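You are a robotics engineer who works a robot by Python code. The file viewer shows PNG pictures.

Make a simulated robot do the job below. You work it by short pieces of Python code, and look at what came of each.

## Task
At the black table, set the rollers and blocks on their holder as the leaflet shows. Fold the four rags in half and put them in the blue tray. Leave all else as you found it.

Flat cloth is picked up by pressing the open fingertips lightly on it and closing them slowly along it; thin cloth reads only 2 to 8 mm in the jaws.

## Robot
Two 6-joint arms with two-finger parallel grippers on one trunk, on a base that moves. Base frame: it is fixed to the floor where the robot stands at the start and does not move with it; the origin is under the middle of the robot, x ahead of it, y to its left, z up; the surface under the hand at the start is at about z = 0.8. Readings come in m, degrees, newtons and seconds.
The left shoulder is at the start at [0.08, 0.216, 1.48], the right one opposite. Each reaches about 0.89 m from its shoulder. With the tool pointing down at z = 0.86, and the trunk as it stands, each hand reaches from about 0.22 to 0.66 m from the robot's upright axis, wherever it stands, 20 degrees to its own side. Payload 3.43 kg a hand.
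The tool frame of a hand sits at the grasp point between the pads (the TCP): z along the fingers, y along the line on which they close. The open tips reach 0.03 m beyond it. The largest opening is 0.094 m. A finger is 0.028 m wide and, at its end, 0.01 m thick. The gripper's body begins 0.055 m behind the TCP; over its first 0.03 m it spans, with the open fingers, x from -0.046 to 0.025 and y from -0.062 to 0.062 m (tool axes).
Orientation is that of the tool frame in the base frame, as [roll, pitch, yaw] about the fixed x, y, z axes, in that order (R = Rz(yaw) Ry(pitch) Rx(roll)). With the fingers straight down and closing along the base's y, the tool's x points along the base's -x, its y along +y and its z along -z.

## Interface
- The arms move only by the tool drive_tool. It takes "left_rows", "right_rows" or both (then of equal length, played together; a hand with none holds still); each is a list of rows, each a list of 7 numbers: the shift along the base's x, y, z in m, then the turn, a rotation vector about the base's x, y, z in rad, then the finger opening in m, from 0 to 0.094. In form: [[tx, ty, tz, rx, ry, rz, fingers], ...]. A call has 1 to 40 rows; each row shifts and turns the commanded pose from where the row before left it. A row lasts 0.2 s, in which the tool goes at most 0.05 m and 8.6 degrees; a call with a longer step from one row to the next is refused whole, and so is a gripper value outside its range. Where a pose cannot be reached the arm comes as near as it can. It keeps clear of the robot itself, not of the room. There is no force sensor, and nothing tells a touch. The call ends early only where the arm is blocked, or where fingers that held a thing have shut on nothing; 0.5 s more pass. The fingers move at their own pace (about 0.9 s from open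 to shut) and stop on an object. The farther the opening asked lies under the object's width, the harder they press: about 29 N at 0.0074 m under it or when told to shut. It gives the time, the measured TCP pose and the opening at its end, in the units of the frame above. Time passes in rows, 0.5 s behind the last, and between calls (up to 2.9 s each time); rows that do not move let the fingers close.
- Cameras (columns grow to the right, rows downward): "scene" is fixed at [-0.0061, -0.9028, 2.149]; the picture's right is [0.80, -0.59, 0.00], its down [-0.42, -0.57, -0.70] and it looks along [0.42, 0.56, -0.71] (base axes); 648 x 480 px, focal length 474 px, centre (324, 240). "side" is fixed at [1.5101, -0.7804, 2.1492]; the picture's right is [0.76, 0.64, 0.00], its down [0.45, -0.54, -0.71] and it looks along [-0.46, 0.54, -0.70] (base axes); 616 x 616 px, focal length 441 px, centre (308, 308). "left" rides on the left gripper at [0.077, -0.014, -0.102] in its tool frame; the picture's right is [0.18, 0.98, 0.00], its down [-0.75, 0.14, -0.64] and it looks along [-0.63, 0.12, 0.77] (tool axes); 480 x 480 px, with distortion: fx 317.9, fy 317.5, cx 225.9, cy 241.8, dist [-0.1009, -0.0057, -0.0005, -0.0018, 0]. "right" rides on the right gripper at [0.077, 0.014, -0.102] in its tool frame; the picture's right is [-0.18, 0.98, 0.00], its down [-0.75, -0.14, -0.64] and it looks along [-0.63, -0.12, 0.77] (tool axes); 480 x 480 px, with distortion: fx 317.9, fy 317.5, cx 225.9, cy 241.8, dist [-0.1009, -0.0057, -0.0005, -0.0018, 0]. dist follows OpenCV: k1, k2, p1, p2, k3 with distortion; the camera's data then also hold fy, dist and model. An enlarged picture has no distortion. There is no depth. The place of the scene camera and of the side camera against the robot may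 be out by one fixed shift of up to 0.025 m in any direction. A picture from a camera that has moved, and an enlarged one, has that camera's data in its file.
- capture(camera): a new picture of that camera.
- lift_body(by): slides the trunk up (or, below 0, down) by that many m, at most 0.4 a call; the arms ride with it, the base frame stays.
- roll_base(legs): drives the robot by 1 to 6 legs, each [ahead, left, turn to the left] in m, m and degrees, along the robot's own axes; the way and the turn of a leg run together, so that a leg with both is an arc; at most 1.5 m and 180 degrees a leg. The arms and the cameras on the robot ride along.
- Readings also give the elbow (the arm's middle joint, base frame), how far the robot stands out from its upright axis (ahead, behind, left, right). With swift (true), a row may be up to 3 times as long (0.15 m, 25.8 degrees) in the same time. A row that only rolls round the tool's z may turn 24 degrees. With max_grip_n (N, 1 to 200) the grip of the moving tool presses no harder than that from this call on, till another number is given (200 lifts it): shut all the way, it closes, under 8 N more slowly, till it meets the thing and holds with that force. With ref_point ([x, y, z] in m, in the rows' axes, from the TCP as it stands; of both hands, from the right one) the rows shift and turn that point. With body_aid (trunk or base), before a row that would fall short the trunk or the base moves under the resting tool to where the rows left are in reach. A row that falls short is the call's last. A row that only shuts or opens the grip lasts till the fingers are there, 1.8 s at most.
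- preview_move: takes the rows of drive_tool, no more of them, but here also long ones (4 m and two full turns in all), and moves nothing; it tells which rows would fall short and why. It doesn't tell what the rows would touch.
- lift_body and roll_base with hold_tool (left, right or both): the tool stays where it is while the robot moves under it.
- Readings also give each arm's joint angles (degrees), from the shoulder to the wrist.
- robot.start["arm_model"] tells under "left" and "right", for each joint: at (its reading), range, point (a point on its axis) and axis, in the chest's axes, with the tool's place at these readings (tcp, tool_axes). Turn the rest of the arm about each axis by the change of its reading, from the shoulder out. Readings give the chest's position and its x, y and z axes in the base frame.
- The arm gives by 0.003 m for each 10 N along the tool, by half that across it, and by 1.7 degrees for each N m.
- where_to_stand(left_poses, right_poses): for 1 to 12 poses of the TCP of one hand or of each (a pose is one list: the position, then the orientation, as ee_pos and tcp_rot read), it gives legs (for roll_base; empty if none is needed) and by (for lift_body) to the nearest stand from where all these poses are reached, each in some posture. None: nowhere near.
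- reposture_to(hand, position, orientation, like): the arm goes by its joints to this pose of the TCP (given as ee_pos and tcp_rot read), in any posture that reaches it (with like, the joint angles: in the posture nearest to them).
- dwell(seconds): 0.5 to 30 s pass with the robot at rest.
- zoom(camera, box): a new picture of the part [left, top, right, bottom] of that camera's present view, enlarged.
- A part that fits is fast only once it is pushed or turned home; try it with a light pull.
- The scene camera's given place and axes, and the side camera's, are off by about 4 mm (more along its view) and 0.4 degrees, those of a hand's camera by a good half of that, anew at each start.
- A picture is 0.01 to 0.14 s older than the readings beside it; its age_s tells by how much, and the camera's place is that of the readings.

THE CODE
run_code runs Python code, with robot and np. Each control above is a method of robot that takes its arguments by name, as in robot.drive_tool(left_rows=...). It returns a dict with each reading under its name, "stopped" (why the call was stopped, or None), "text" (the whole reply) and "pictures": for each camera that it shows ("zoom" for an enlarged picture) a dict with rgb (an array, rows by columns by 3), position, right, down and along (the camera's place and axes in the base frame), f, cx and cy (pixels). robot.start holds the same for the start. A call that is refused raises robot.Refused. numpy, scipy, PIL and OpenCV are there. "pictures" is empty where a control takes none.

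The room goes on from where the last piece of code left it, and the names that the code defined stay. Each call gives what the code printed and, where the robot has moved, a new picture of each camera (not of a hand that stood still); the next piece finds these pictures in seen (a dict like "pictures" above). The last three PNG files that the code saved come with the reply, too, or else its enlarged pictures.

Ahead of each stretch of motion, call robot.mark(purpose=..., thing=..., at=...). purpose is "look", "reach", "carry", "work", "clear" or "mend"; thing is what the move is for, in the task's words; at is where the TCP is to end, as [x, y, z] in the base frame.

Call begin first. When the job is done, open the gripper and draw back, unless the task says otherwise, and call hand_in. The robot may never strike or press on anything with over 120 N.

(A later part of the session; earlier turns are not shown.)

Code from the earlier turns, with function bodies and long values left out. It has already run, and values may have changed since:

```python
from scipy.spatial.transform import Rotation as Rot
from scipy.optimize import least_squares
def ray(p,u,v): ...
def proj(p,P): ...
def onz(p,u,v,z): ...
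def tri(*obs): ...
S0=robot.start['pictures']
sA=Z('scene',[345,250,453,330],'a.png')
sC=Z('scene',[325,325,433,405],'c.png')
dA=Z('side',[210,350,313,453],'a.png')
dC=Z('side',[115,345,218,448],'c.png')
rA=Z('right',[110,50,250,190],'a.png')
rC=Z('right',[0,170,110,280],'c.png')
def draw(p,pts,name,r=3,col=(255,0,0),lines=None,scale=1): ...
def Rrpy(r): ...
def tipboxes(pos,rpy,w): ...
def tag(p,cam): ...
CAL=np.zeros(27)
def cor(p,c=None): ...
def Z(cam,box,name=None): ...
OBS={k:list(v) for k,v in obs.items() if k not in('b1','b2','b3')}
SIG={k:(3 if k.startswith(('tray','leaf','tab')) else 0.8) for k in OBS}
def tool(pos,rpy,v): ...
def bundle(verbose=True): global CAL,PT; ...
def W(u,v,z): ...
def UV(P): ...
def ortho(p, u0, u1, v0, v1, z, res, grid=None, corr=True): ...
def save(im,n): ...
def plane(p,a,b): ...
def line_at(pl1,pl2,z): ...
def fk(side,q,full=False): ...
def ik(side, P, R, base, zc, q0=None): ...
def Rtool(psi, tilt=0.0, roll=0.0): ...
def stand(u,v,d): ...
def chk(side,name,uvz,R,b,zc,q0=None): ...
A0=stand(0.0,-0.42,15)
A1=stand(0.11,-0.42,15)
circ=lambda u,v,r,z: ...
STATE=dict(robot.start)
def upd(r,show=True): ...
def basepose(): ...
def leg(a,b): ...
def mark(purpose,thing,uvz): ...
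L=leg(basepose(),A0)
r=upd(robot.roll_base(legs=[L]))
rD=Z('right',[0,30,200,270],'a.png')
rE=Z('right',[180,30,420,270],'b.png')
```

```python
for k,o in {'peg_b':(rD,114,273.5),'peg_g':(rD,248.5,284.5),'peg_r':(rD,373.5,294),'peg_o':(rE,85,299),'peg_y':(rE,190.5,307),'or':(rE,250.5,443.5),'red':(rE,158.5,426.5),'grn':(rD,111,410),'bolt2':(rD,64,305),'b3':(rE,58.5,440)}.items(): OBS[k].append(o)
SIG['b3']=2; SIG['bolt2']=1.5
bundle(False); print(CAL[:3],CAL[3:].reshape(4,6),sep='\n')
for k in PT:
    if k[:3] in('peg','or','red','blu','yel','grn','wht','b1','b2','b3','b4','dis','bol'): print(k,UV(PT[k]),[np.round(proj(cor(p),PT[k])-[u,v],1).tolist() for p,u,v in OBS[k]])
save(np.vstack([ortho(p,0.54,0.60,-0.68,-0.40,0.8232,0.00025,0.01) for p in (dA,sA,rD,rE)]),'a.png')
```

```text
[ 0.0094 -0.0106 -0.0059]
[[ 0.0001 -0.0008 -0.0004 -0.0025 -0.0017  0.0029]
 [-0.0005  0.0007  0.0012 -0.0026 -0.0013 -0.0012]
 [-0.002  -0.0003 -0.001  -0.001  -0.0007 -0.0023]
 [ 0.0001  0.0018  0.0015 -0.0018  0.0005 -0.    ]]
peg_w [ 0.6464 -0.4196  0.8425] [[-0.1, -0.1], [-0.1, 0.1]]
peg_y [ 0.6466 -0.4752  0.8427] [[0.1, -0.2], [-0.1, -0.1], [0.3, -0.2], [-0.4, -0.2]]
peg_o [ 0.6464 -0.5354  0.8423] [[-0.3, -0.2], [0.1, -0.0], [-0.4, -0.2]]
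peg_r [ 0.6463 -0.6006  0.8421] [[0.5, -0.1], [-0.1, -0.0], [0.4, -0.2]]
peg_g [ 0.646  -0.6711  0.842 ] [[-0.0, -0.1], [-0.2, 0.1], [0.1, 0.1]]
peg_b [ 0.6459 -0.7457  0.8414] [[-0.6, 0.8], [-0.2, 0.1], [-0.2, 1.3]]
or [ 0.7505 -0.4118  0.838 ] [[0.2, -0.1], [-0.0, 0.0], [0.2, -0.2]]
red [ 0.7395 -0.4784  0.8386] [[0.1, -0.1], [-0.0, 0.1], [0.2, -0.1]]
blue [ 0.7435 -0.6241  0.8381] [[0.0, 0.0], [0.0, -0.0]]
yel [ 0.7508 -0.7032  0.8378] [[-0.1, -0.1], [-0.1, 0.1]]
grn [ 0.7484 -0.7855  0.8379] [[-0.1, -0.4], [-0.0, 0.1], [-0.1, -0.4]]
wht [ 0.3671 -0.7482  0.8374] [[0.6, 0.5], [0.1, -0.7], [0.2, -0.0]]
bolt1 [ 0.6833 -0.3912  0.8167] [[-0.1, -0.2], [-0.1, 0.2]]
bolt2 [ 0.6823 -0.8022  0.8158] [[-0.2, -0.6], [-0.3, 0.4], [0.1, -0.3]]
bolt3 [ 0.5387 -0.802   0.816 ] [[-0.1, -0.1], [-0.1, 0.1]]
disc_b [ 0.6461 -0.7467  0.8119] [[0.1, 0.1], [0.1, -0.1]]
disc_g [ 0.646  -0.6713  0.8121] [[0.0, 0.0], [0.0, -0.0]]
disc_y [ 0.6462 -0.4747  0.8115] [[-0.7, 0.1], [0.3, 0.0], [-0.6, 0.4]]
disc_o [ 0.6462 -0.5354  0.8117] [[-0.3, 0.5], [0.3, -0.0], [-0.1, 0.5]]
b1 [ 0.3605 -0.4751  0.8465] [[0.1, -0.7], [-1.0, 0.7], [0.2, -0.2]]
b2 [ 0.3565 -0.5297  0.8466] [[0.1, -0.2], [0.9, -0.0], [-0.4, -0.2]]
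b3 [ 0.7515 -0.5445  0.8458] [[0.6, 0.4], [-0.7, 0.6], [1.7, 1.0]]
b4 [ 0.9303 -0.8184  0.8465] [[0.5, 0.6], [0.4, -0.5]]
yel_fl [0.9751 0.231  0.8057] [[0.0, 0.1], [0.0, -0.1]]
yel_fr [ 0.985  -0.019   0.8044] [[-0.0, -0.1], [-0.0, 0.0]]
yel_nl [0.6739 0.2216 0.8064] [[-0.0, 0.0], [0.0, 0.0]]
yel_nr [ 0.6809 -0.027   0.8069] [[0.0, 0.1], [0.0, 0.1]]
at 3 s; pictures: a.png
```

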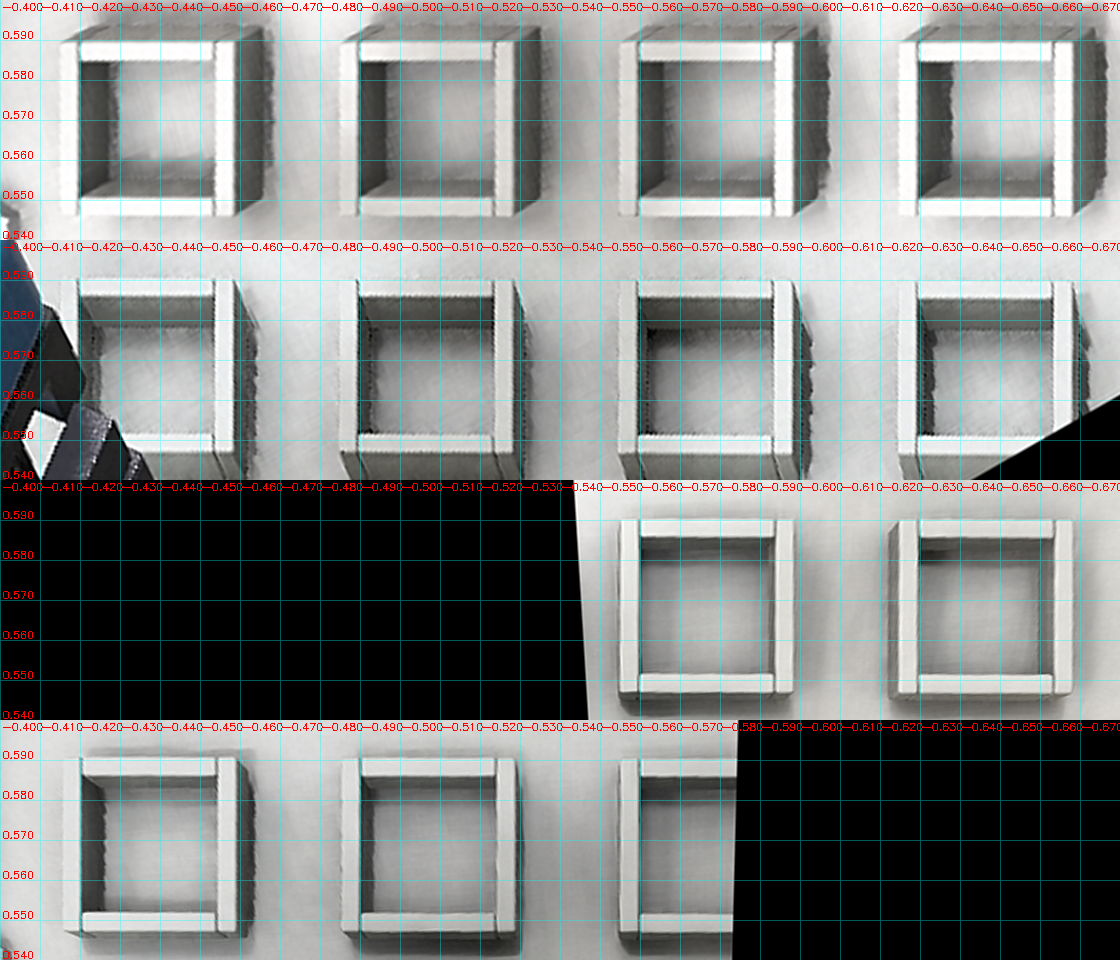

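```python
from scipy.spatial.transform import Slerp
CMD={}
def meas(side): return np.array(STATE[side+'_ee_pos'],float),Rrpy(STATE[side+'_tcp_rot'])
def sync(side,w=None):
    p,R=meas(side); CMD[side]=[p,R,CMD[side][2] if (w is None and side in CMD) else (STATE[side+'_width'] if w is None else w)]
def wp(uvz=None,R=None,w=None,v=0.22,r=0.03): return dict(p=None if uvz is None else W(*uvz),R=R,w=w,v=v,r=r)
def dense(start,wps,n=60):
    P=[start[0]];Rs=[start[1]];Ws=[start[2]];V=[];RR=[0]
    for k in wps:
        P.append(P[-1] if k['p'] is None else k['p']); Rs.append(Rs[-1] if k['R'] is None else k['R']); Ws.append(Ws[-1] if k['w'] is None else k['w']); V.append(k['v']); RR.append(k['r'])
    P=np.array(P); m=len(wps); s=np.linspace(0,m,m*n+1)
    lin=lambda t:np.stack([np.interp(t,np.arange(m+1),P[:,i]) for i in range(3)],-1)
    X=lin(s); Ls=np.linalg.norm(np.diff(P,axis=0),axis=1)
    for i in range(1,m):
        if RR[i]<=0 or Ls[i-1]<1e-6 or Ls[i]<1e-6: continue
        a=min(.5,RR[i]/Ls[i-1]); b=min(.5,RR[i]/Ls[i]); A=lin(i-a); B=lin(i+b)
        sel=(s>i-a)&(s<i+b); t=np.where(s[sel]<i,.5*(s[sel]-(i-a))/a,.5+.5*(s[sel]-i)/b)[:,None]
        X[sel]=(1-t)**2*A+2*t*(1-t)*P[i]+t**2*B
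    Q=Slerp(np.arange(m+1),Rot.from_matrix(np.array(Rs)))(s)
    return X,Q,np.interp(s,np.arange(m+1),Ws),np.array(V)[np.minimum((s[:-1]+1e-9).astype(int),m-1)]
def plan(paths,acc=0.5):
    D={sd:dense(CMD[sd],w) for sd,w in paths.items()}
    ds=np.max([np.maximum(np.linalg.norm(np.diff(X,axis=0),axis=1),(Q[1:]*Q[:-1].inv()).magnitude()*0.33) for X,Q,_,_ in D.values()],0)+1e-7
    vm=np.min([d[3] for d in D.values()],0); v=np.r_[0.02,np.minimum(vm[1:],vm[:-1]),0.01]
    for i in range(1,len(v)): v[i]=min(v[i],np.sqrt(v[i-1]**2+2*acc*ds[i-1]))
    for i in range(len(v)-2,-1,-1): v[i]=min(v[i],np.sqrt(v[i+1]**2+2*acc*ds[i]))
    t=np.r_[0,np.cumsum(ds/(.5*(v[1:]+v[:-1])))]; N=max(1,int(np.ceil(t[-1]/0.2)))
    idx=np.interp(np.linspace(0,t[-1],N+1),t,np.arange(len(t))); out={}; ends={}
    for sd,(X,Q,Wd,_) in D.items():
        ar=np.arange(len(X)); Xi=np.stack([np.interp(idx,ar,X[:,i]) for i in range(3)],-1); Qi=Slerp(ar,Q)(np.clip(idx,0,ar[-1])); Wi=np.interp(idx,ar,Wd)
        out[sd]=np.c_[np.diff(Xi,axis=0),(Qi[1:]*Qi[:-1].inv()).as_rotvec(),np.clip(Wi[1:],0,0.094)].tolist(); ends[sd]=[X[-1],Q[-1].as_matrix(),float(Wd[-1])]
    return out,ends
def send(rows,ends,show=True,**kw):
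    n=len(next(iter(rows.values()))); r=None
    for i in range(0,n,40):
        r=upd(robot.drive_tool(**{sd+'_rows':rw[i:i+40] for sd,rw in rows.items()},**kw),show and i+40>=n)
        if r.get('stopped'):
            print('STOP',r['stopped'])
            for sd in rows: sync(sd,rows[sd][min(i+39,n-1)][6])
            raise RuntimeError(r['text'])
    for sd in rows:
        CMD[sd]=ends[sd]; p,R=meas(sd)
        if show: print('  err mm',UV(p-ends[sd][0])*1000,'deg',np.degrees(UV(Rot.from_matrix(R@ends[sd][1].T).as_rotvec())))
    return r
def go(side,*wps,hold=0,show=True,pre=False,**kw):
    paths={side:list(wps)} if side!='both' else {'left':wps[0],'right':wps[1]}
    rows,ends=plan(paths)
    for sd in rows: rows[sd]+=[[0]*6+[ends[sd][2]]]*hold
    if pre: return robot.preview_move(**{sd+'_rows':rw[:40] for sd,rw in rows.items()})['text']
    return send(rows,ends,show,**kw)
def grip(side,w,show=True,**kw):
    sides=['left','right'] if side=='both' else [side]
    return send({s:[[0]*6+[w]] for s in sides},{s:[CMD[s][0],CMD[s][1],w] for s in sides},show,**kw)
RG=Rtool(-55)
upd(robot.lift_body(by=-0.05)); sync('right',0.094); sync('left',0.094)
w=[wp((0.367,-0.748,0.93),RG,0.054),wp((0.367,-0.748,0.895))]
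print(go('right',*w,pre=True))
r=go('right',*w)
```

```text
t 4.2 base uv [-0.     -0.4098] d 14.4 chest [0.1644, -0.3805, 1.4302]
left uvz [ 0.3949 -0.178   0.9144] psi 14.8 axis [ 0.0021 -0.0012 -1.    ] w 0.094 q [-13.5, 3.2, 0.0, 102.3, 0.1, -105.4, 13.6]
right uvz [ 0.5749 -0.5379  0.9823] psi 14.7 axis [-0.  0. -1.] w 0.094 q [6.4, 17.1, 0.0, 96.3, 0.0, -113.4, -6.4]
every row is in reach
t 7.0 base uv [-0.     -0.4098] d 14.4 chest [0.1651, -0.3805, 1.4302]
left uvz [ 0.3948 -0.1787  0.9143] psi 14.8 axis [ 0.0004 -0.0017 -1.    ] w 0.094 q [-13.6, 3.1, 0.0, 102.4, 0.1, -105.4, 13.7]
right uvz [ 0.3675 -0.7478  0.8947] psi -55.1 axis [-0.0014 -0.001  -1.    ] w 0.0553 q [46.2, -12.4, 0.0, 114.7, -0.1, -102.3, 23.6]
  err mm [ 0.5111  0.2358 -0.3   ] deg [-0.0573  0.082  -0.1   ]
at 7 s; pictures: scene, right, left, side
```

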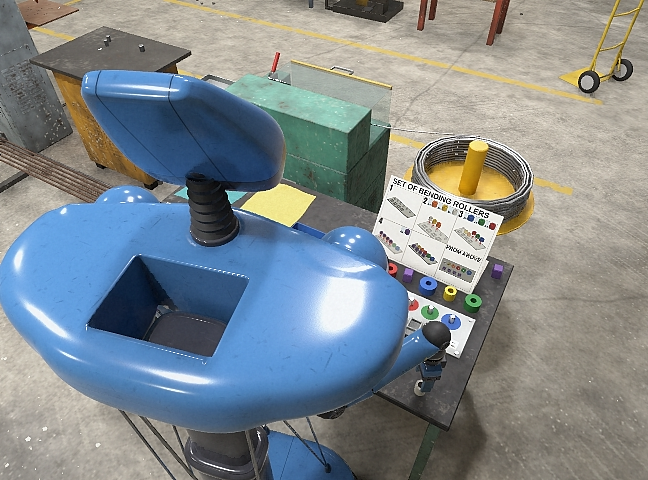

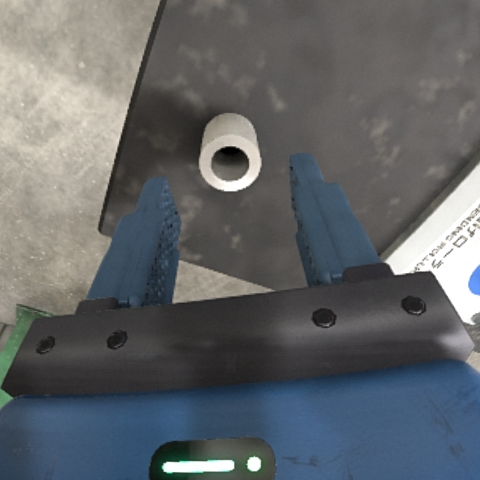

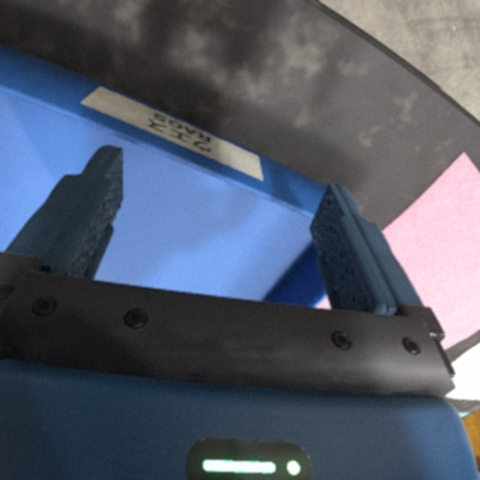

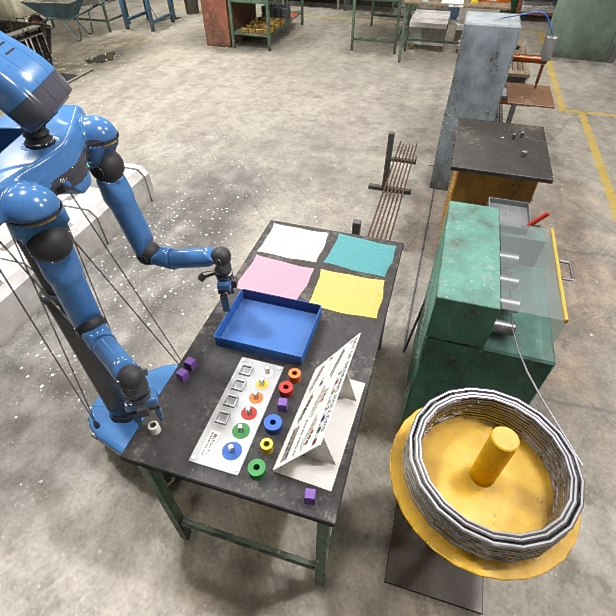

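```python
from scipy.ndimage import map_coordinates,gaussian_filter
def zoom_at(cam,P,half,name=None,ref=None):
    p=dict(ref or seen[cam]); p['cam']=cam; c=proj(cor(p),P); H,Wd=p['rgb'].shape[:2]
    l=int(np.clip(c[0]-half,0,Wd-2*half)); t=int(np.clip(c[1]-half,0,H-2*half))
    return Z(cam,[l,t,l+2*half,t+2*half],name)
def circ3(C,r,n=72,R=np.eye(3)):
    a=np.linspace(0,2*np.pi,n+1); return np.asarray(C)+r*(np.cos(a)[:,None]*R[:,0]+np.sin(a)[:,None]*R[:,1])
def edges(p,pts,nrm,span):
    im=gaussian_filter(p['rgb'].astype(float),(1,1,0)); s=np.arange(-span,span+.01,.5); out=[];st_=[]
    for a,n in zip(pts,nrm):
        L=a+s[:,None]*n; g=np.stack([map_coordinates(im[...,c],[L[:,1],L[:,0]],order=1,mode='nearest') for c in range(3)],-1)
        d=np.linalg.norm(np.gradient(g,axis=0),axis=1); i=int(np.argmax(d*(1-.4*(s/span)**2))); out.append(L[i]); st_.append(d[i])
    return np.array(out),np.array(st_)
def fitcirc(p,C,radii,fixz=True,spans=(14,6,3),name=None):
    q=cor(p); C=np.array(C,float); radii=np.array(radii,float)
    for span in spans:
        E=[]
        for r in radii:
            a=proj(q,circ3(C,r))[:-1]; t=np.roll(a,-1,0)-np.roll(a,1,0); n=np.c_[t[:,1],-t[:,0]]; n/=np.linalg.norm(n,axis=1)[:,None]
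            e,s=edges(p,a,n,span); E.append(np.array([ray(q,*x)[1] for x in e[s>0.8]]))
        o=q['position']
        def res(x):
            c=np.r_[x[:2],C[2] if fixz else x[2]]; rr=x[2:] if fixz else radii
            return np.concatenate([np.linalg.norm((o+d*((c[2]-o[2])/d[:,2])[:,None]-c)[:,:2],axis=1)-r for d,r in zip(E,rr)])*1000
        s=least_squares(res,np.r_[C[:2],radii] if fixz else C,loss='cauchy',f_scale=.2,x_scale=.001)
        if fixz: C[:2]=s.x[:2]; radii=s.x[2:]
        else: C=s.x.copy()
    if name: draw(q,[C],name,lines=[circ3(C,r) for r in radii])
    return C,radii,float(np.mean(np.abs(s.fun)<.3))
p=zoom_at('right',PT['wht'],60)
C,rad,ok=fitcirc(p,PT['wht'],[.016,.0105],name='a.png'); print(UV(C),rad,ok,'tcp',UV(meas('right')[0]))
OBS['wht'].append((p,*proj(cor(p),C)))
for pp in (sC,dC,rC): 
    c,rr,ok=fitcirc(pp,PT['wht'],[.016,.0105],spans=(4,3)); print(UV(c),rr,ok)
```

```text
[ 0.3673 -0.7483  0.8374] [0.0169 0.0106] 0.9861111111111112 tcp [ 0.3675 -0.7478  0.8947]
[ 0.3671 -0.7477  0.8374] [0.017  0.0106] 0.9791666666666666
[ 0.3667 -0.7482  0.8374] [0.0171 0.0105] 0.9513888888888888
[ 0.3673 -0.7487  0.8374] [0.017  0.0106] 0.9861111111111112
at 7 s; pictures: a.png
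```

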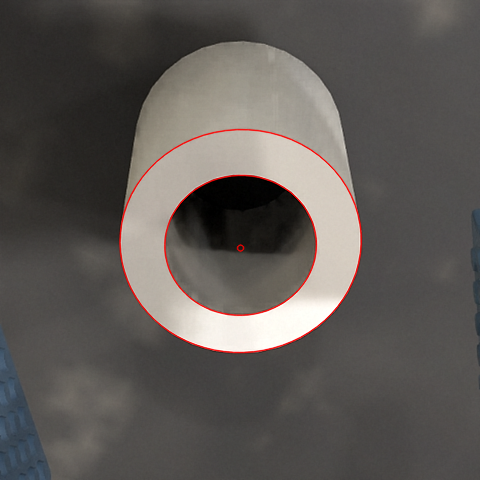

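```python
go('right',wp((0.367,-0.7483,0.845),v=0.12),show=False,max_grip_n=25)
r=grip('right',0.0,max_grip_n=25)
p=zoom_at('right',PT['wht'],80,ref=robot.capture(camera='right')['pictures']['right'])
C,rad,ok=fitcirc(p,PT['wht'],[.017,.0106],name='a.png'); print(UV(C),rad,ok)
pp,R=meas('right'); print('in tool',R.T@(C-pp))
```

```text
t 9.4 base uv [-0.     -0.4098] d 14.4 chest [0.1647, -0.3806, 1.4302]
left uvz [ 0.3945 -0.1788  0.9144] psi 14.8 axis [ 0.0004 -0.0017 -1.    ] w 0.094 q [-13.6, 3.1, 0.0, 102.4, 0.1, -105.4, 13.7]
right uvz [ 0.3666 -0.7474  0.8452] psi -55.1 axis [-0.0004 -0.0024 -1.    ] w 0.0335 q [46.2, -12.7, 0.0, 106.0, -0.1, -93.4, 23.6]
  err mm [-0.406   0.9345  0.2   ] deg [-0.1393  0.0247 -0.1001]
[ 0.367  -0.7484  0.8374] [0.0169 0.0106] 0.9716312056737588
in tool [-0.001  -0.0002  0.0078]
at 9 s; pictures: scene, right, side, a.png
```

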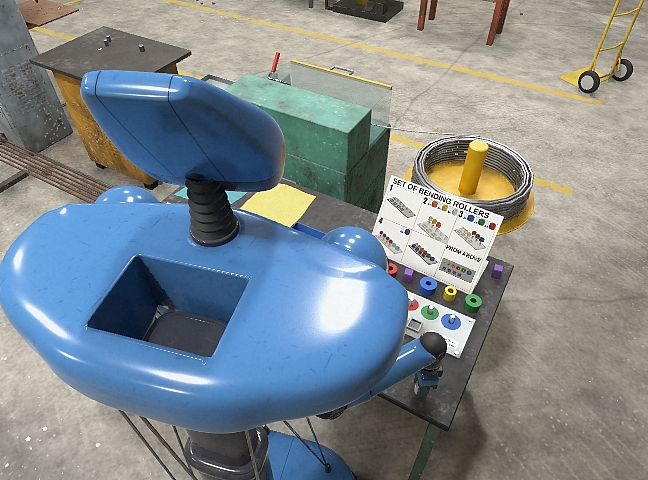

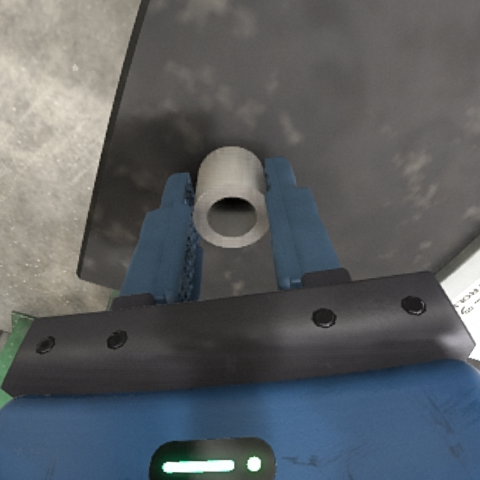

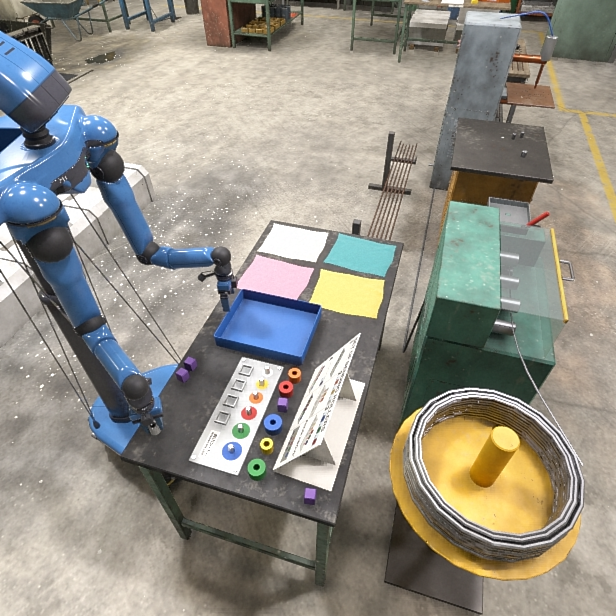

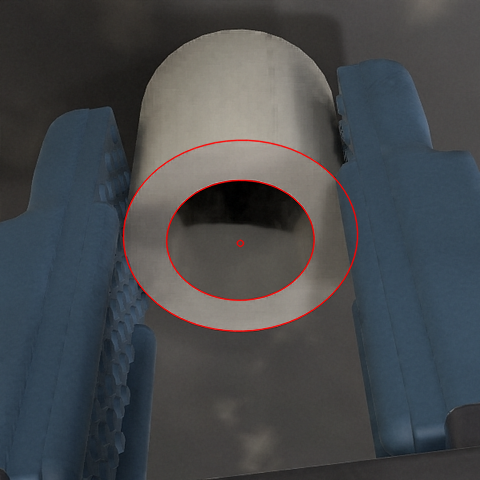

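```python
HOLD=R.T@(C-pp)
PEG={k:UV(PT['peg_'+k])[:2] for k in 'wyorgb'}; PEG['b']=np.array([0.6460,-0.7463]); PEG['y']=np.array([0.6464,-0.4750])
mark('carry','white roller',(*PEG['w'],0.856))
go('right',wp((0.367,-0.7483,0.91),r=0.03),wp((0.50,-0.45,0.915),v=0.3),show=False)
upd(robot.roll_base(legs=[leg(basepose(),stand(0.11,-0.42,15))])); sync('right'); sync('left')
def over(uv,z,R=None,h=None):
    R=CMD['right'][1] if R is None else R; h=HOLD if h is None else h
    d=UV(R@h); return (uv[0]-d[0],uv[1]-d[1],z)
r=go('right',wp(over(PEG['w'],0.912,RG),RG,r=.01),wp(over(PEG['w'],0.893,RG),v=.1))
```

```text
Traceback (most recent call last):
  File "code23", line 5, in <module>
    go('right',wp((0.367,-0.7483,0.91),r=0.03),wp((0.50,-0.45,0.915),v=0.3),show=False)
    ~~^^^^^^^^^^^^^^^^^^^^^^^^^^^^^^^^^^^^^^^^^^^^^^^^^^^^^^^^^^^^^^^^^^^^^^^^^^^^^^^^^
  File "code20", line 51, in go
    return send(rows,ends,show,**kw)
  File "code20", line 37, in send
    r=upd(robot.drive_tool(**{sd+'_rows':rw[i:i+40] for sd,rw in rows.items()},**kw),show and i+40>=n)
          ~~~~~~~~~~~~~~~~^^^^^^^^^^^^^^^^^^^^^^^^^^^^^^^^^^^^^^^^^^^^^^^^^^^^^^^^^^
Refused: row 4 steps farther than a row can; nothing moved
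at 9 s; pictures: scene, side
```

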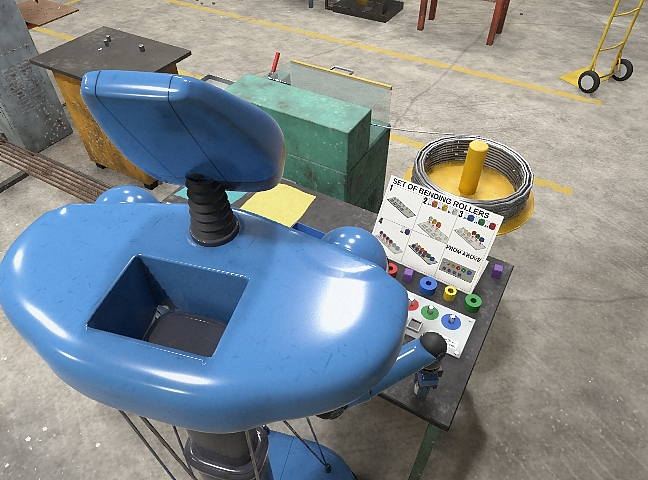

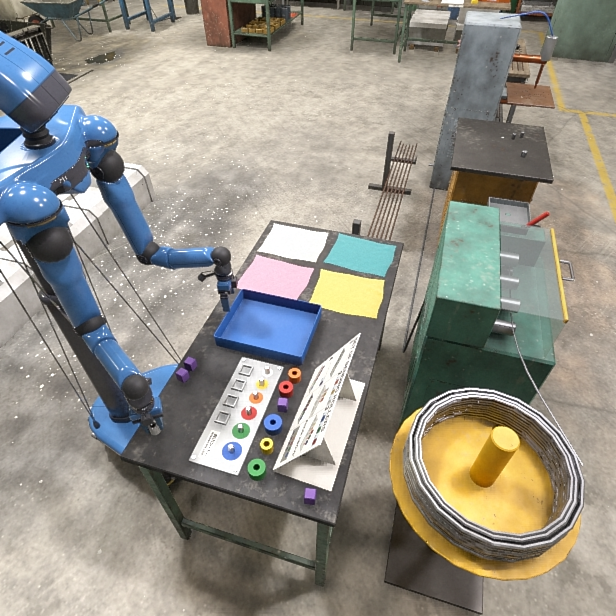

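```python
def wp(uvz=None,R=None,w=None,v=0.24,r=0.03): return dict(p=None if uvz is None else W(*uvz),R=R,w=w,v=min(v,0.24),r=r)
go('right',wp((0.367,-0.7483,0.91),r=0.03),wp((0.50,-0.45,0.915)),show=False)
upd(robot.roll_base(legs=[leg(basepose(),stand(0.11,-0.42,15))])); sync('right'); sync('left')
def over(uv,z,R=None,h=None):
    R=CMD['right'][1] if R is None else R; h=HOLD if h is None else h
    d=UV(R@h); return (uv[0]-d[0],uv[1]-d[1],z)
r=go('right',wp(over(PEG['w'],0.912,RG),RG,r=.01),wp(over(PEG['w'],0.893,RG),v=.1))
```

```text
t 14.1 base uv [ 0.1069 -0.4181] d 15.2 chest [0.2678, -0.3415, 1.4301]
left uvz [ 0.5022 -0.181   0.9138] psi 15.2 axis [-0.  0. -1.] w 0.094 q [-13.6, 3.1, 0.0, 102.4, 0.1, -105.4, 13.7]
right uvz [ 0.6094 -0.4509  0.9144] psi -54.6 axis [-0.0014 -0.001  -1.    ] w 0.0335 q [-7.9, 7.3, 0.0, 97.4, 0.0, -104.8, 77.7]
t 15.2 base uv [ 0.1066 -0.4181] d 15.2 chest [0.2659, -0.3424, 1.4302]
left uvz [ 0.5008 -0.181   0.9144] psi 15.2 axis [ 0.0005 -0.0017 -1.    ] w 0.094 q [-13.6, 3.1, 0.0, 102.4, 0.1, -105.4, 13.7]
right uvz [ 0.6443 -0.4185  0.8941] psi -55.1 axis [-0.0014 -0.001  -1.    ] w 0.0335 q [-9.9, 14.4, 0.0, 84.2, -0.1, -98.6, 80.2]
  err mm [-1.6306  0.1189  1.1   ] deg [-0.0573  0.082  -0.1   ]
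at 15 s; pictures: scene, right, left, side
```

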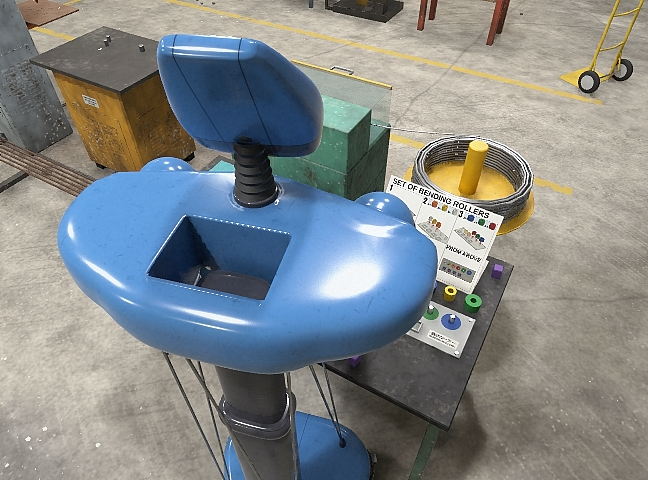

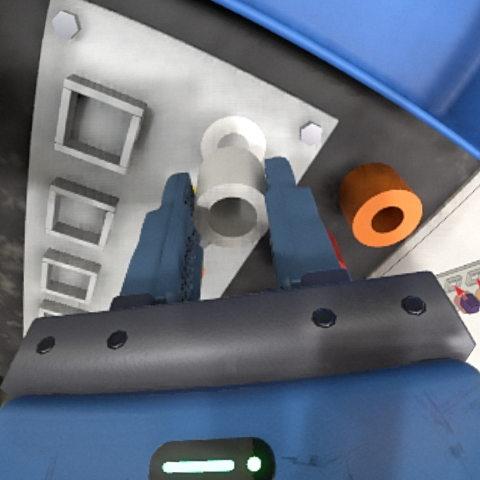

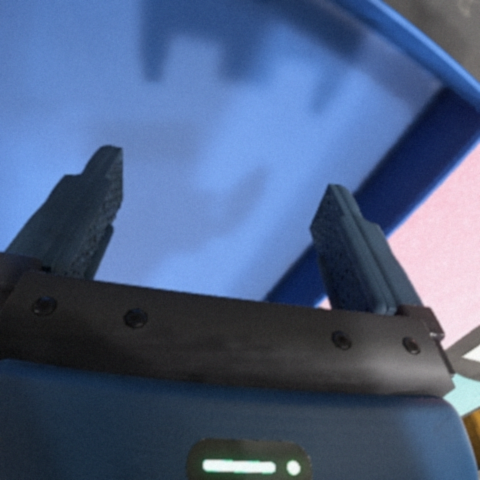

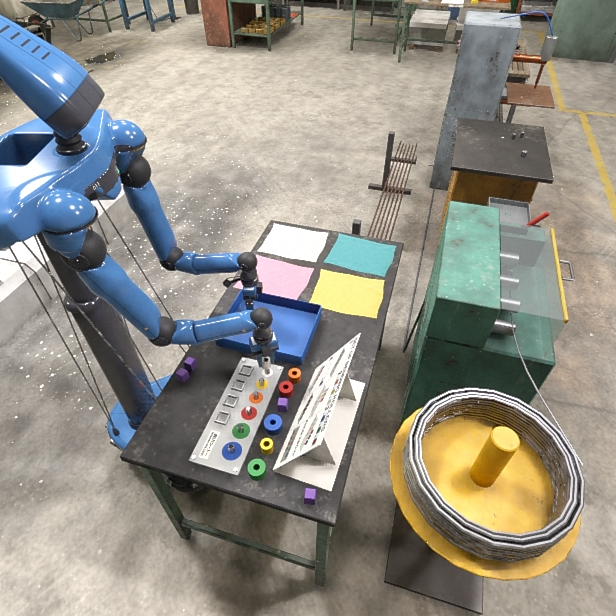

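```python
def held_top(rad,name=None):
    pp,R=meas('right'); C0=pp+R@HOLD
    p=zoom_at('right',C0,110); C,rr,ok=fitcirc(p,C0,rad,spans=(6,3),name=name); return C,rr,ok,p
C,rr,ok,p=held_top([.017,.0106]); print('held',UV(C),rr,ok)
p=Z('right',[170,90,310,260])
Cd,rd,ok=fitcirc(p,W(*PEG['w'],0.8117),[.02],spans=(6,3)); print('disc',UV(Cd),rd,ok,PEG['w'])
draw(cor(p),[],'a.png',lines=[circ3(W(*PEG['w'],0.8117),.02),circ3(W(*PEG['w'],0.8117),.01),circ3(C,.017),circ3(C-[0,0,.036],.017)])
p=zoom_at('right',PT['or'],70); Co,ro,ok=fitcirc(p,PT['or'],[.0225,.0106],spans=(8,3),name='b.png'); print('orange',UV(Co),UV(PT['or']),ro,ok)
p=zoom_at('side',W(*PEG['w'],0.86),40); draw(cor(p),[],'c.png',lines=[circ3(C-[0,0,.036],.017),circ3(PT['peg_w'],.0075)])
```

```text
held [ 0.6448 -0.4195  0.8863] [0.0169 0.0106] 0.9071428571428571
disc [ 0.6471 -0.4199  0.8117] [0.0199] 0.9615384615384616 [ 0.6464 -0.4196]
orange [ 0.7505 -0.4111  0.838 ] [ 0.7505 -0.4118  0.838 ] [0.0224 0.0106] 1.0
at 15 s; pictures: a.png, b.png, c.png
```

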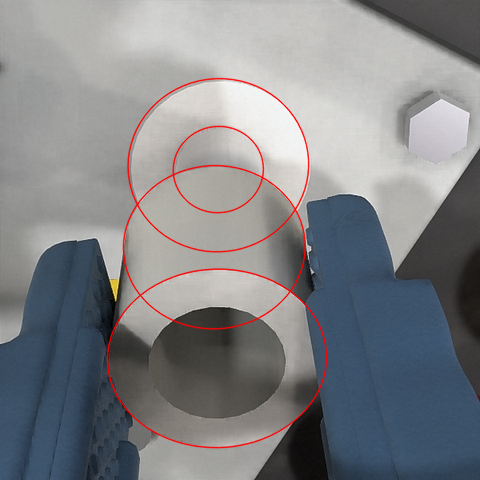

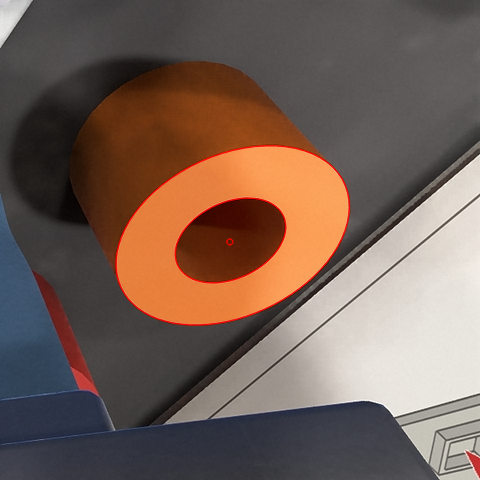

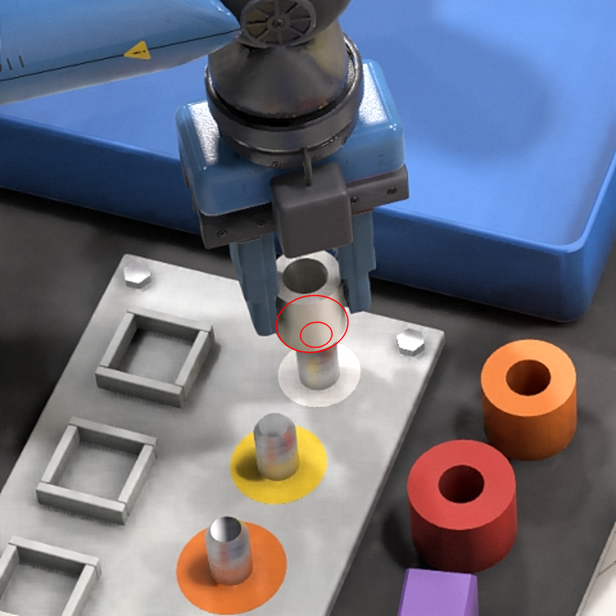

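```python
sync('right'); t=UV(CMD['right'][0])+[0.0021,-0.0002,0]
r=go('right',wp((t[0],t[1],0.889),v=.05,r=.002),wp((t[0],t[1],0.872),v=.05))
if meas('right')[0][2]<0.8735:
    r=go('right',wp((t[0],t[1],0.8535),v=.05))
p=zoom_at('side',W(*PEG['w'],0.84),40,'a.png')
```

```text
t 16.1 base uv [ 0.1066 -0.4181] d 15.2 chest [0.266, -0.3418, 1.4302]
left uvz [ 0.501  -0.1807  0.9143] psi 15.2 axis [ 0.0005 -0.0017 -1.    ] w 0.094 q [-13.6, 3.1, 0.0, 102.4, 0.1, -105.4, 13.7]
right uvz [ 0.6471 -0.4185  0.8719] psi -55.1 axis [-0.0014 -0.001  -1.    ] w 0.0335 q [-9.8, 14.8, 0.0, 79.7, -0.1, -94.6, 80.0]
  err mm [ 0.6313  0.2119 -0.1   ] deg [0. 0. 0.]
t 17.1 base uv [ 0.1066 -0.4181] d 15.2 chest [0.2653, -0.3423, 1.4302]
left uvz [ 0.5005 -0.1808  0.9145] psi 15.2 axis [ 0.0021 -0.0012 -1.    ] w 0.094 q [-13.6, 3.1, 0.0, 102.3, 0.1, -105.4, 13.7]
right uvz [ 0.6473 -0.4186  0.8551] psi -55.1 axis [ 0.001  -0.0014 -1.    ] w 0.0335 q [-9.7, 15.0, 0.0, 76.3, -0.1, -91.3, 80.0]
  err mm [0.8147 0.1321 1.6   ] deg [-0.0248 -0.1392  0.0001]
at 17 s; pictures: scene, right, side, a.png
```

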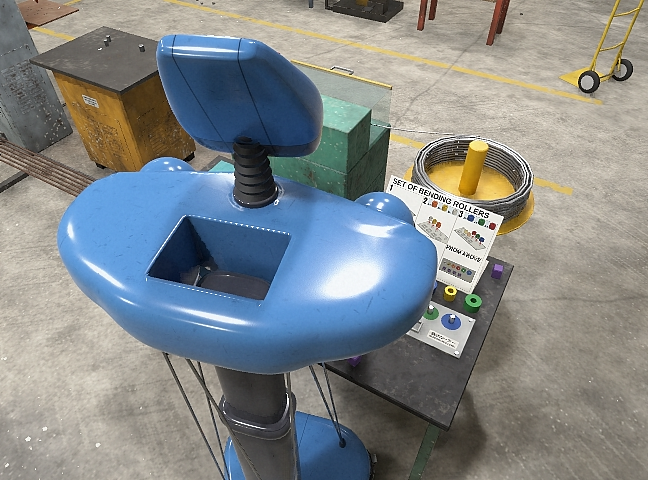

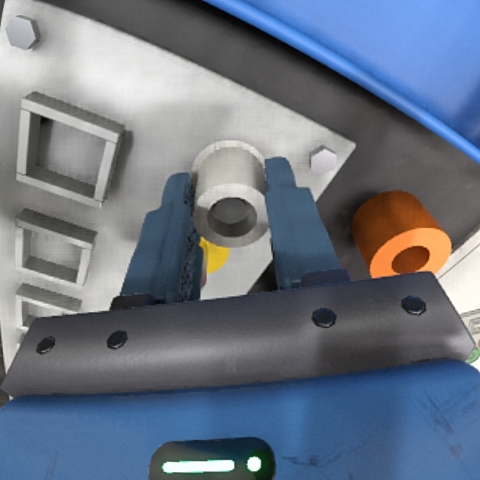

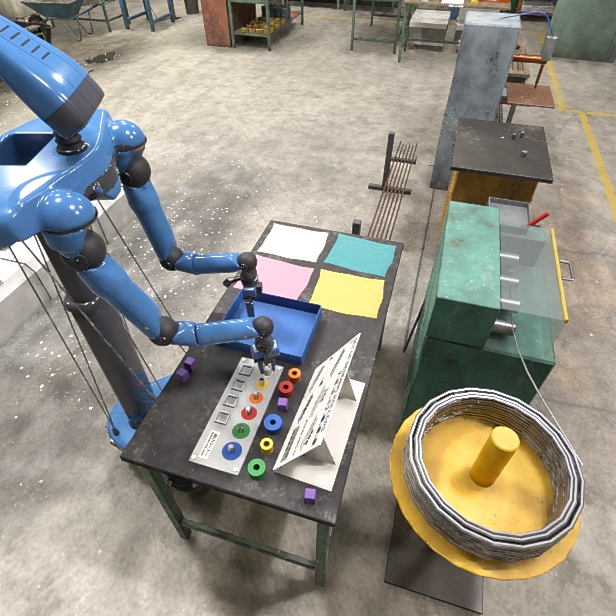

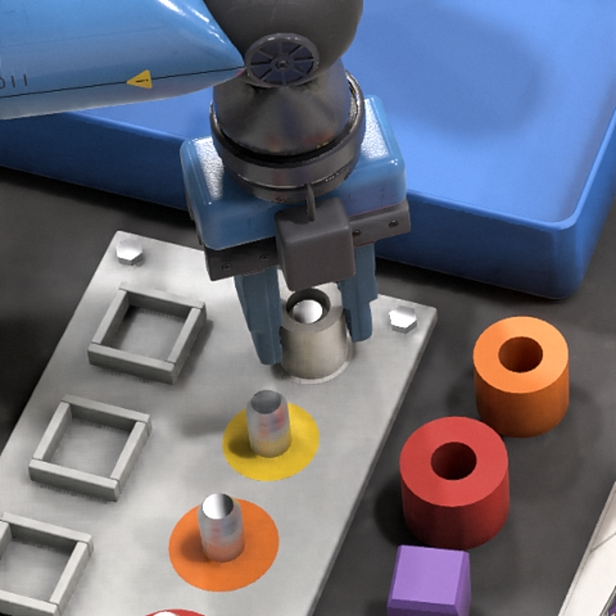

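```python
mark('work','white roller',(*PEG['w'],0.855))
r=go('right',wp((t[0],t[1],0.8485),v=.03))
r=go('right',wp((t[0],t[1],0.8585),v=.03))
C,rr,ok,p=held_top([.017,.0106],'a.png'); pp,R=meas('right'); print(UV(C),rr,ok,R.T@(C-pp))
p=zoom_at('side',W(*PEG['w'],0.84),40,'b.png')
```

```text
t 17.6 base uv [ 0.1066 -0.4181] d 15.2 chest [0.2635, -0.3434, 1.4304]
left uvz [ 0.4993 -0.1809  0.915 ] psi 15.2 axis [ 0.0021 -0.0012 -1.    ] w 0.094 q [-13.6, 3.1, 0.0, 102.3, 0.1, -105.4, 13.7]
right uvz [ 0.6473 -0.4186  0.855 ] psi -55.1 axis [ 0.0049 -0.0009 -1.    ] w 0.0335 q [-9.7, 15.2, 0.0, 75.8, -0.1, -90.9, 79.9]
  err mm [0.8147 0.1321 6.5   ] deg [ 0.0076 -0.3605  0.0005]
t 18.4 base uv [ 0.1067 -0.418 ] d 15.2 chest [0.2659, -0.342, 1.43]
left uvz [ 0.5009 -0.1807  0.9145] psi 15.2 axis [ 0.0005 -0.0017 -1.    ] w 0.094 q [-13.6, 3.1, 0.0, 102.4, 0.1, -105.5, 13.7]
right uvz [ 0.6464 -0.4192  0.8579] psi -55.1 axis [-0.0014 -0.001  -1.    ] w 0.0335 q [-9.7, 14.9, 0.0, 77.1, -0.1, -92.1, 80.0]
  err mm [-0.0027 -0.4938 -0.6   ] deg [0. 0. 0.]
[ 0.647  -0.4203  0.8501] [0.0169 0.0107] 0.9343065693430657 [-0.0012 -0.0002  0.0078]
at 18 s; pictures: scene, side, a.png, b.png
```

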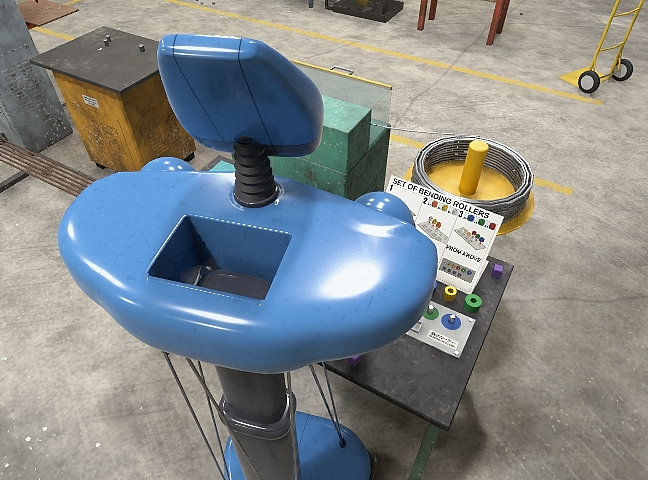

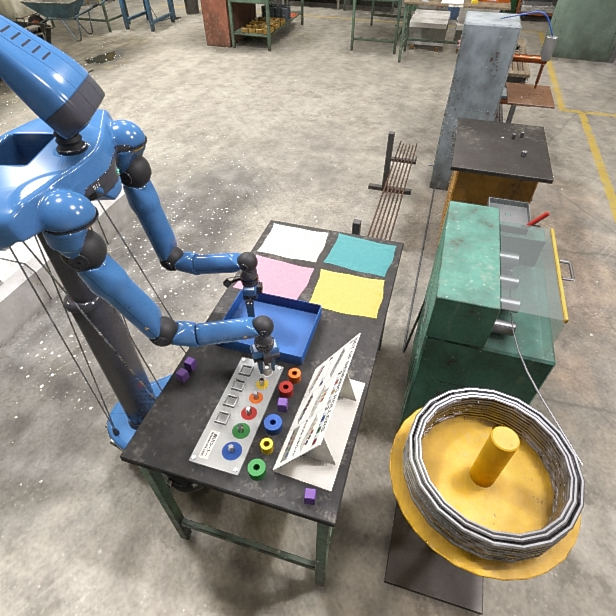

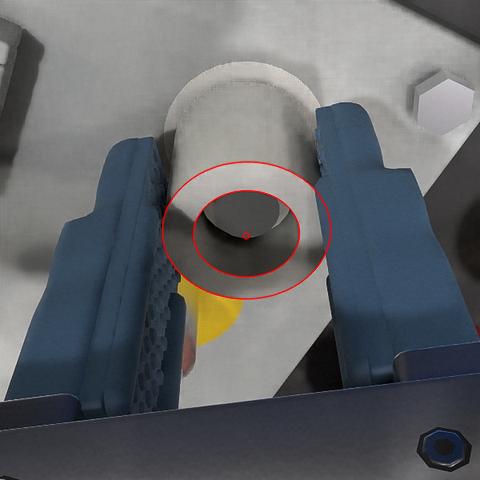

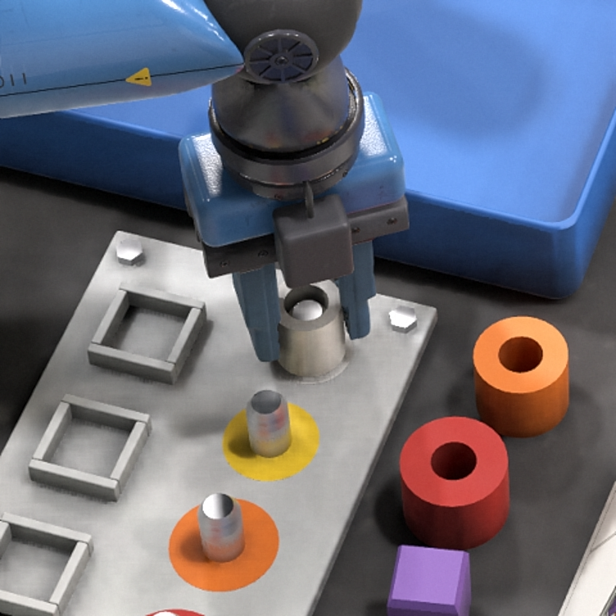

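```python
mark('carry','white roller',(*PEG['w'],0.855))
go('right',wp((t[0],t[1],0.8548),v=.03),show=False)
mark('clear','white roller',(*PEG['w'],0.90))
grip('right',0.048,show=False)
Y=UV(PT['yel'])
mark('reach','yellow roller',(Y[0],Y[1],0.845))
r=go('right',wp((t[0],t[1],0.91),r=.025),wp((Y[0],Y[1],0.915),w=0.058,r=.02),wp((Y[0],Y[1],0.89),v=.15))
def look_roller(key,rad,name='a.png'):
    ref=robot.capture(camera='right')['pictures']['right']
    p=zoom_at('right',PT[key],int(rad*2200+25),ref=ref); C,rr,ok=fitcirc(p,PT[key],[rad,.0106],spans=(8,3),name=name)
    print(key,'seen',UV(C),'model',UV(PT[key]),rr,ok,'tcp',UV(meas('right')[0])); return C
C=look_roller('yel',.02)
```

```text
t 22.3 base uv [ 0.1066 -0.4181] d 15.2 chest [0.2656, -0.3417, 1.4302]
left uvz [ 0.5007 -0.1805  0.9143] psi 15.2 axis [ 0.0005 -0.0017 -1.    ] w 0.094 q [-13.6, 3.1, 0.0, 102.4, 0.1, -105.4, 13.7]
right uvz [ 0.7507 -0.7028  0.8904] psi -55.1 axis [-0.0029 -0.002  -1.    ] w 0.0574 q [25.8, 27.7, 0.0, 63.4, -0.1, -91.2, 44.5]
  err mm [-0.0904  0.3738  0.4   ] deg [-0.0572  0.082  -0.    ]
yel seen [ 0.751  -0.7034  0.8378] model [ 0.7508 -0.7032  0.8378] [0.0198 0.0106] 1.0 tcp [ 0.7507 -0.7028  0.8904]
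at 22 s; pictures: scene, right, side, a.png
```

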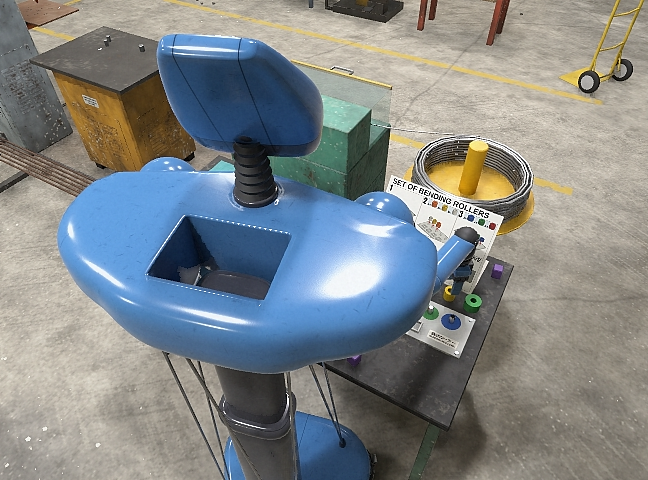

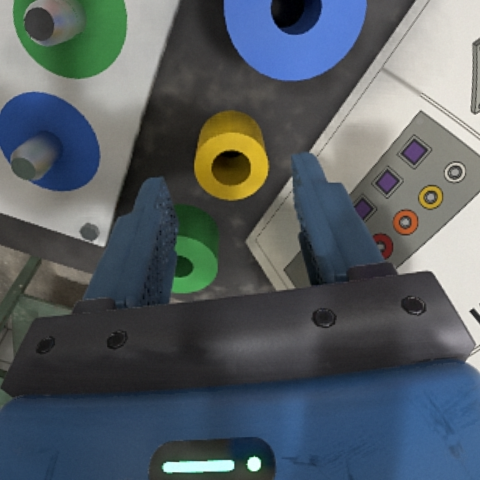

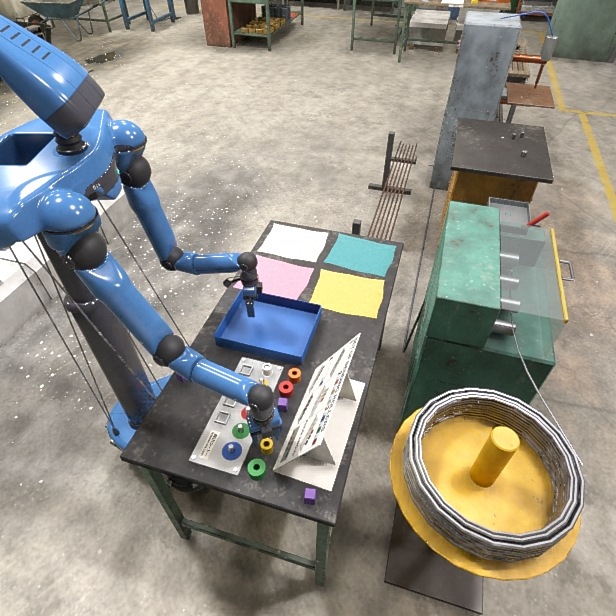

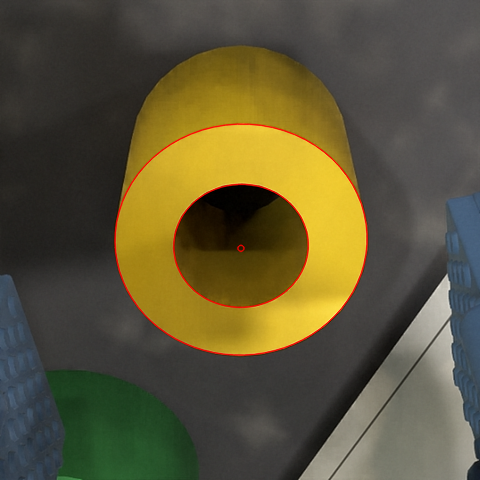

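```python
RAD=dict(wht=.017,yel=.02,red=.025,grn=.0275,blue=.03); RAD['or']=.0225
DISC=dict(w=.02,y=.023,o=.0255,r=.028,g=.0305,b=.033)
NAME={'yel':'yellow roller','or':'orange roller','red':'red roller','grn':'green roller','blue':'blue roller'}
def cap(cam):
    p=robot.capture(camera=cam)['pictures'][cam]; p['cam']=cam; return p
def take_roller(key):
    global HOLD
    r=grip('right',0.0,show=False,max_grip_n=25)
    p=zoom_at('right',PT[key],int(RAD[key]*3000+30),ref=cap('right')); C,rr,ok=fitcirc(p,PT[key],[RAD[key],.0106],spans=(8,3))
    pp,R=meas('right'); HOLD=R.T@(C-pp); print('width',STATE['right_width'],'hold',HOLD,rr,ok)
    assert abs(STATE['right_width']-2*RAD[key])<.003 and ok>.6 and np.linalg.norm(HOLD[:2])<.004
def carry_roller(key,pg):
    mark('carry',NAME[key],(*PEG[pg],0.855)); a=UV(CMD['right'][0])
    go('right',wp((a[0],a[1],0.915),r=.018),wp(over(PEG[pg],0.915),r=.018),wp(over(PEG[pg],0.892),v=.12))
    ref=cap('right'); pp,R=meas('right'); C0=pp+R@HOLD
    p=zoom_at('right',(C0+W(*PEG[pg],0.8117))/2,130,ref=ref)
    C,rr,ok=fitcirc(p,C0,[RAD[key],.0106],spans=(6,3))
    # the painted disc round the peg: only its near arc shows
    q=cor(p); D=W(*PEG[pg],0.8117); arc=circ3(D,DISC[pg],120)[:-1]; a2=proj(q,arc); tt=np.roll(a2,-1,0)-np.roll(a2,1,0); n=np.c_[tt[:,1],-tt[:,0]]; n/=np.linalg.norm(n,axis=1)[:,None]
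    sel=(arc-D)@R[:,0]>0.25*DISC[pg]; e,s=edges(p,a2[sel],n[sel],7); G=np.array([onz(q,*x,0.8117) for x in e])
    sD_=least_squares(lambda x:(np.linalg.norm(G[:,:2]-x,axis=1)-DISC[pg])*1000,D[:2],loss='cauchy',f_scale=.2,x_scale=.001); D2=np.r_[sD_.x,0.8117]
    draw(q,[C],'a.png',lines=[circ3(C,RAD[key]),circ3(D2,DISC[pg])])
    print('held',UV(C),ok,'disc',UV(D2),np.mean(np.abs(sD_.fun)<.3),'model',PEG[pg]); return UV(D2-C)[:2]
go('right',wp((Y[0],Y[1],0.845),v=.12),show=False)
take_roller('yel'); d=carry_roller('yel','y'); print(d)
```

```text
width 0.0391 hold [-0.0007 -0.0001  0.0069] [0.0198 0.0106] 0.9790209790209791
t 27.5 base uv [ 0.1066 -0.4181] d 15.2 chest [0.2664, -0.342, 1.4302]
left uvz [ 0.5013 -0.1809  0.9143] psi 15.2 axis [ 0.0005 -0.0017 -1.    ] w 0.094 q [-13.6, 3.1, 0.0, 102.4, 0.1, -105.4, 13.7]
right uvz [ 0.6469 -0.4741  0.8918] psi -55.1 axis [-0.001   0.0014 -1.    ] w 0.0391 q [-3.0, 11.3, 0.0, 88.0, 0.1, -99.3, 73.2]
  err mm [ 0.8016  0.3041 -0.2   ] deg [ 0.1392 -0.0248 -0.0001]
held [ 0.647  -0.4745  0.8849] 0.9375 disc [ 0.6471 -0.475   0.8117] 0.98 model [ 0.6464 -0.475 ]
[ 0.0001 -0.0004]
at 28 s; pictures: scene, right, side, a.png
```

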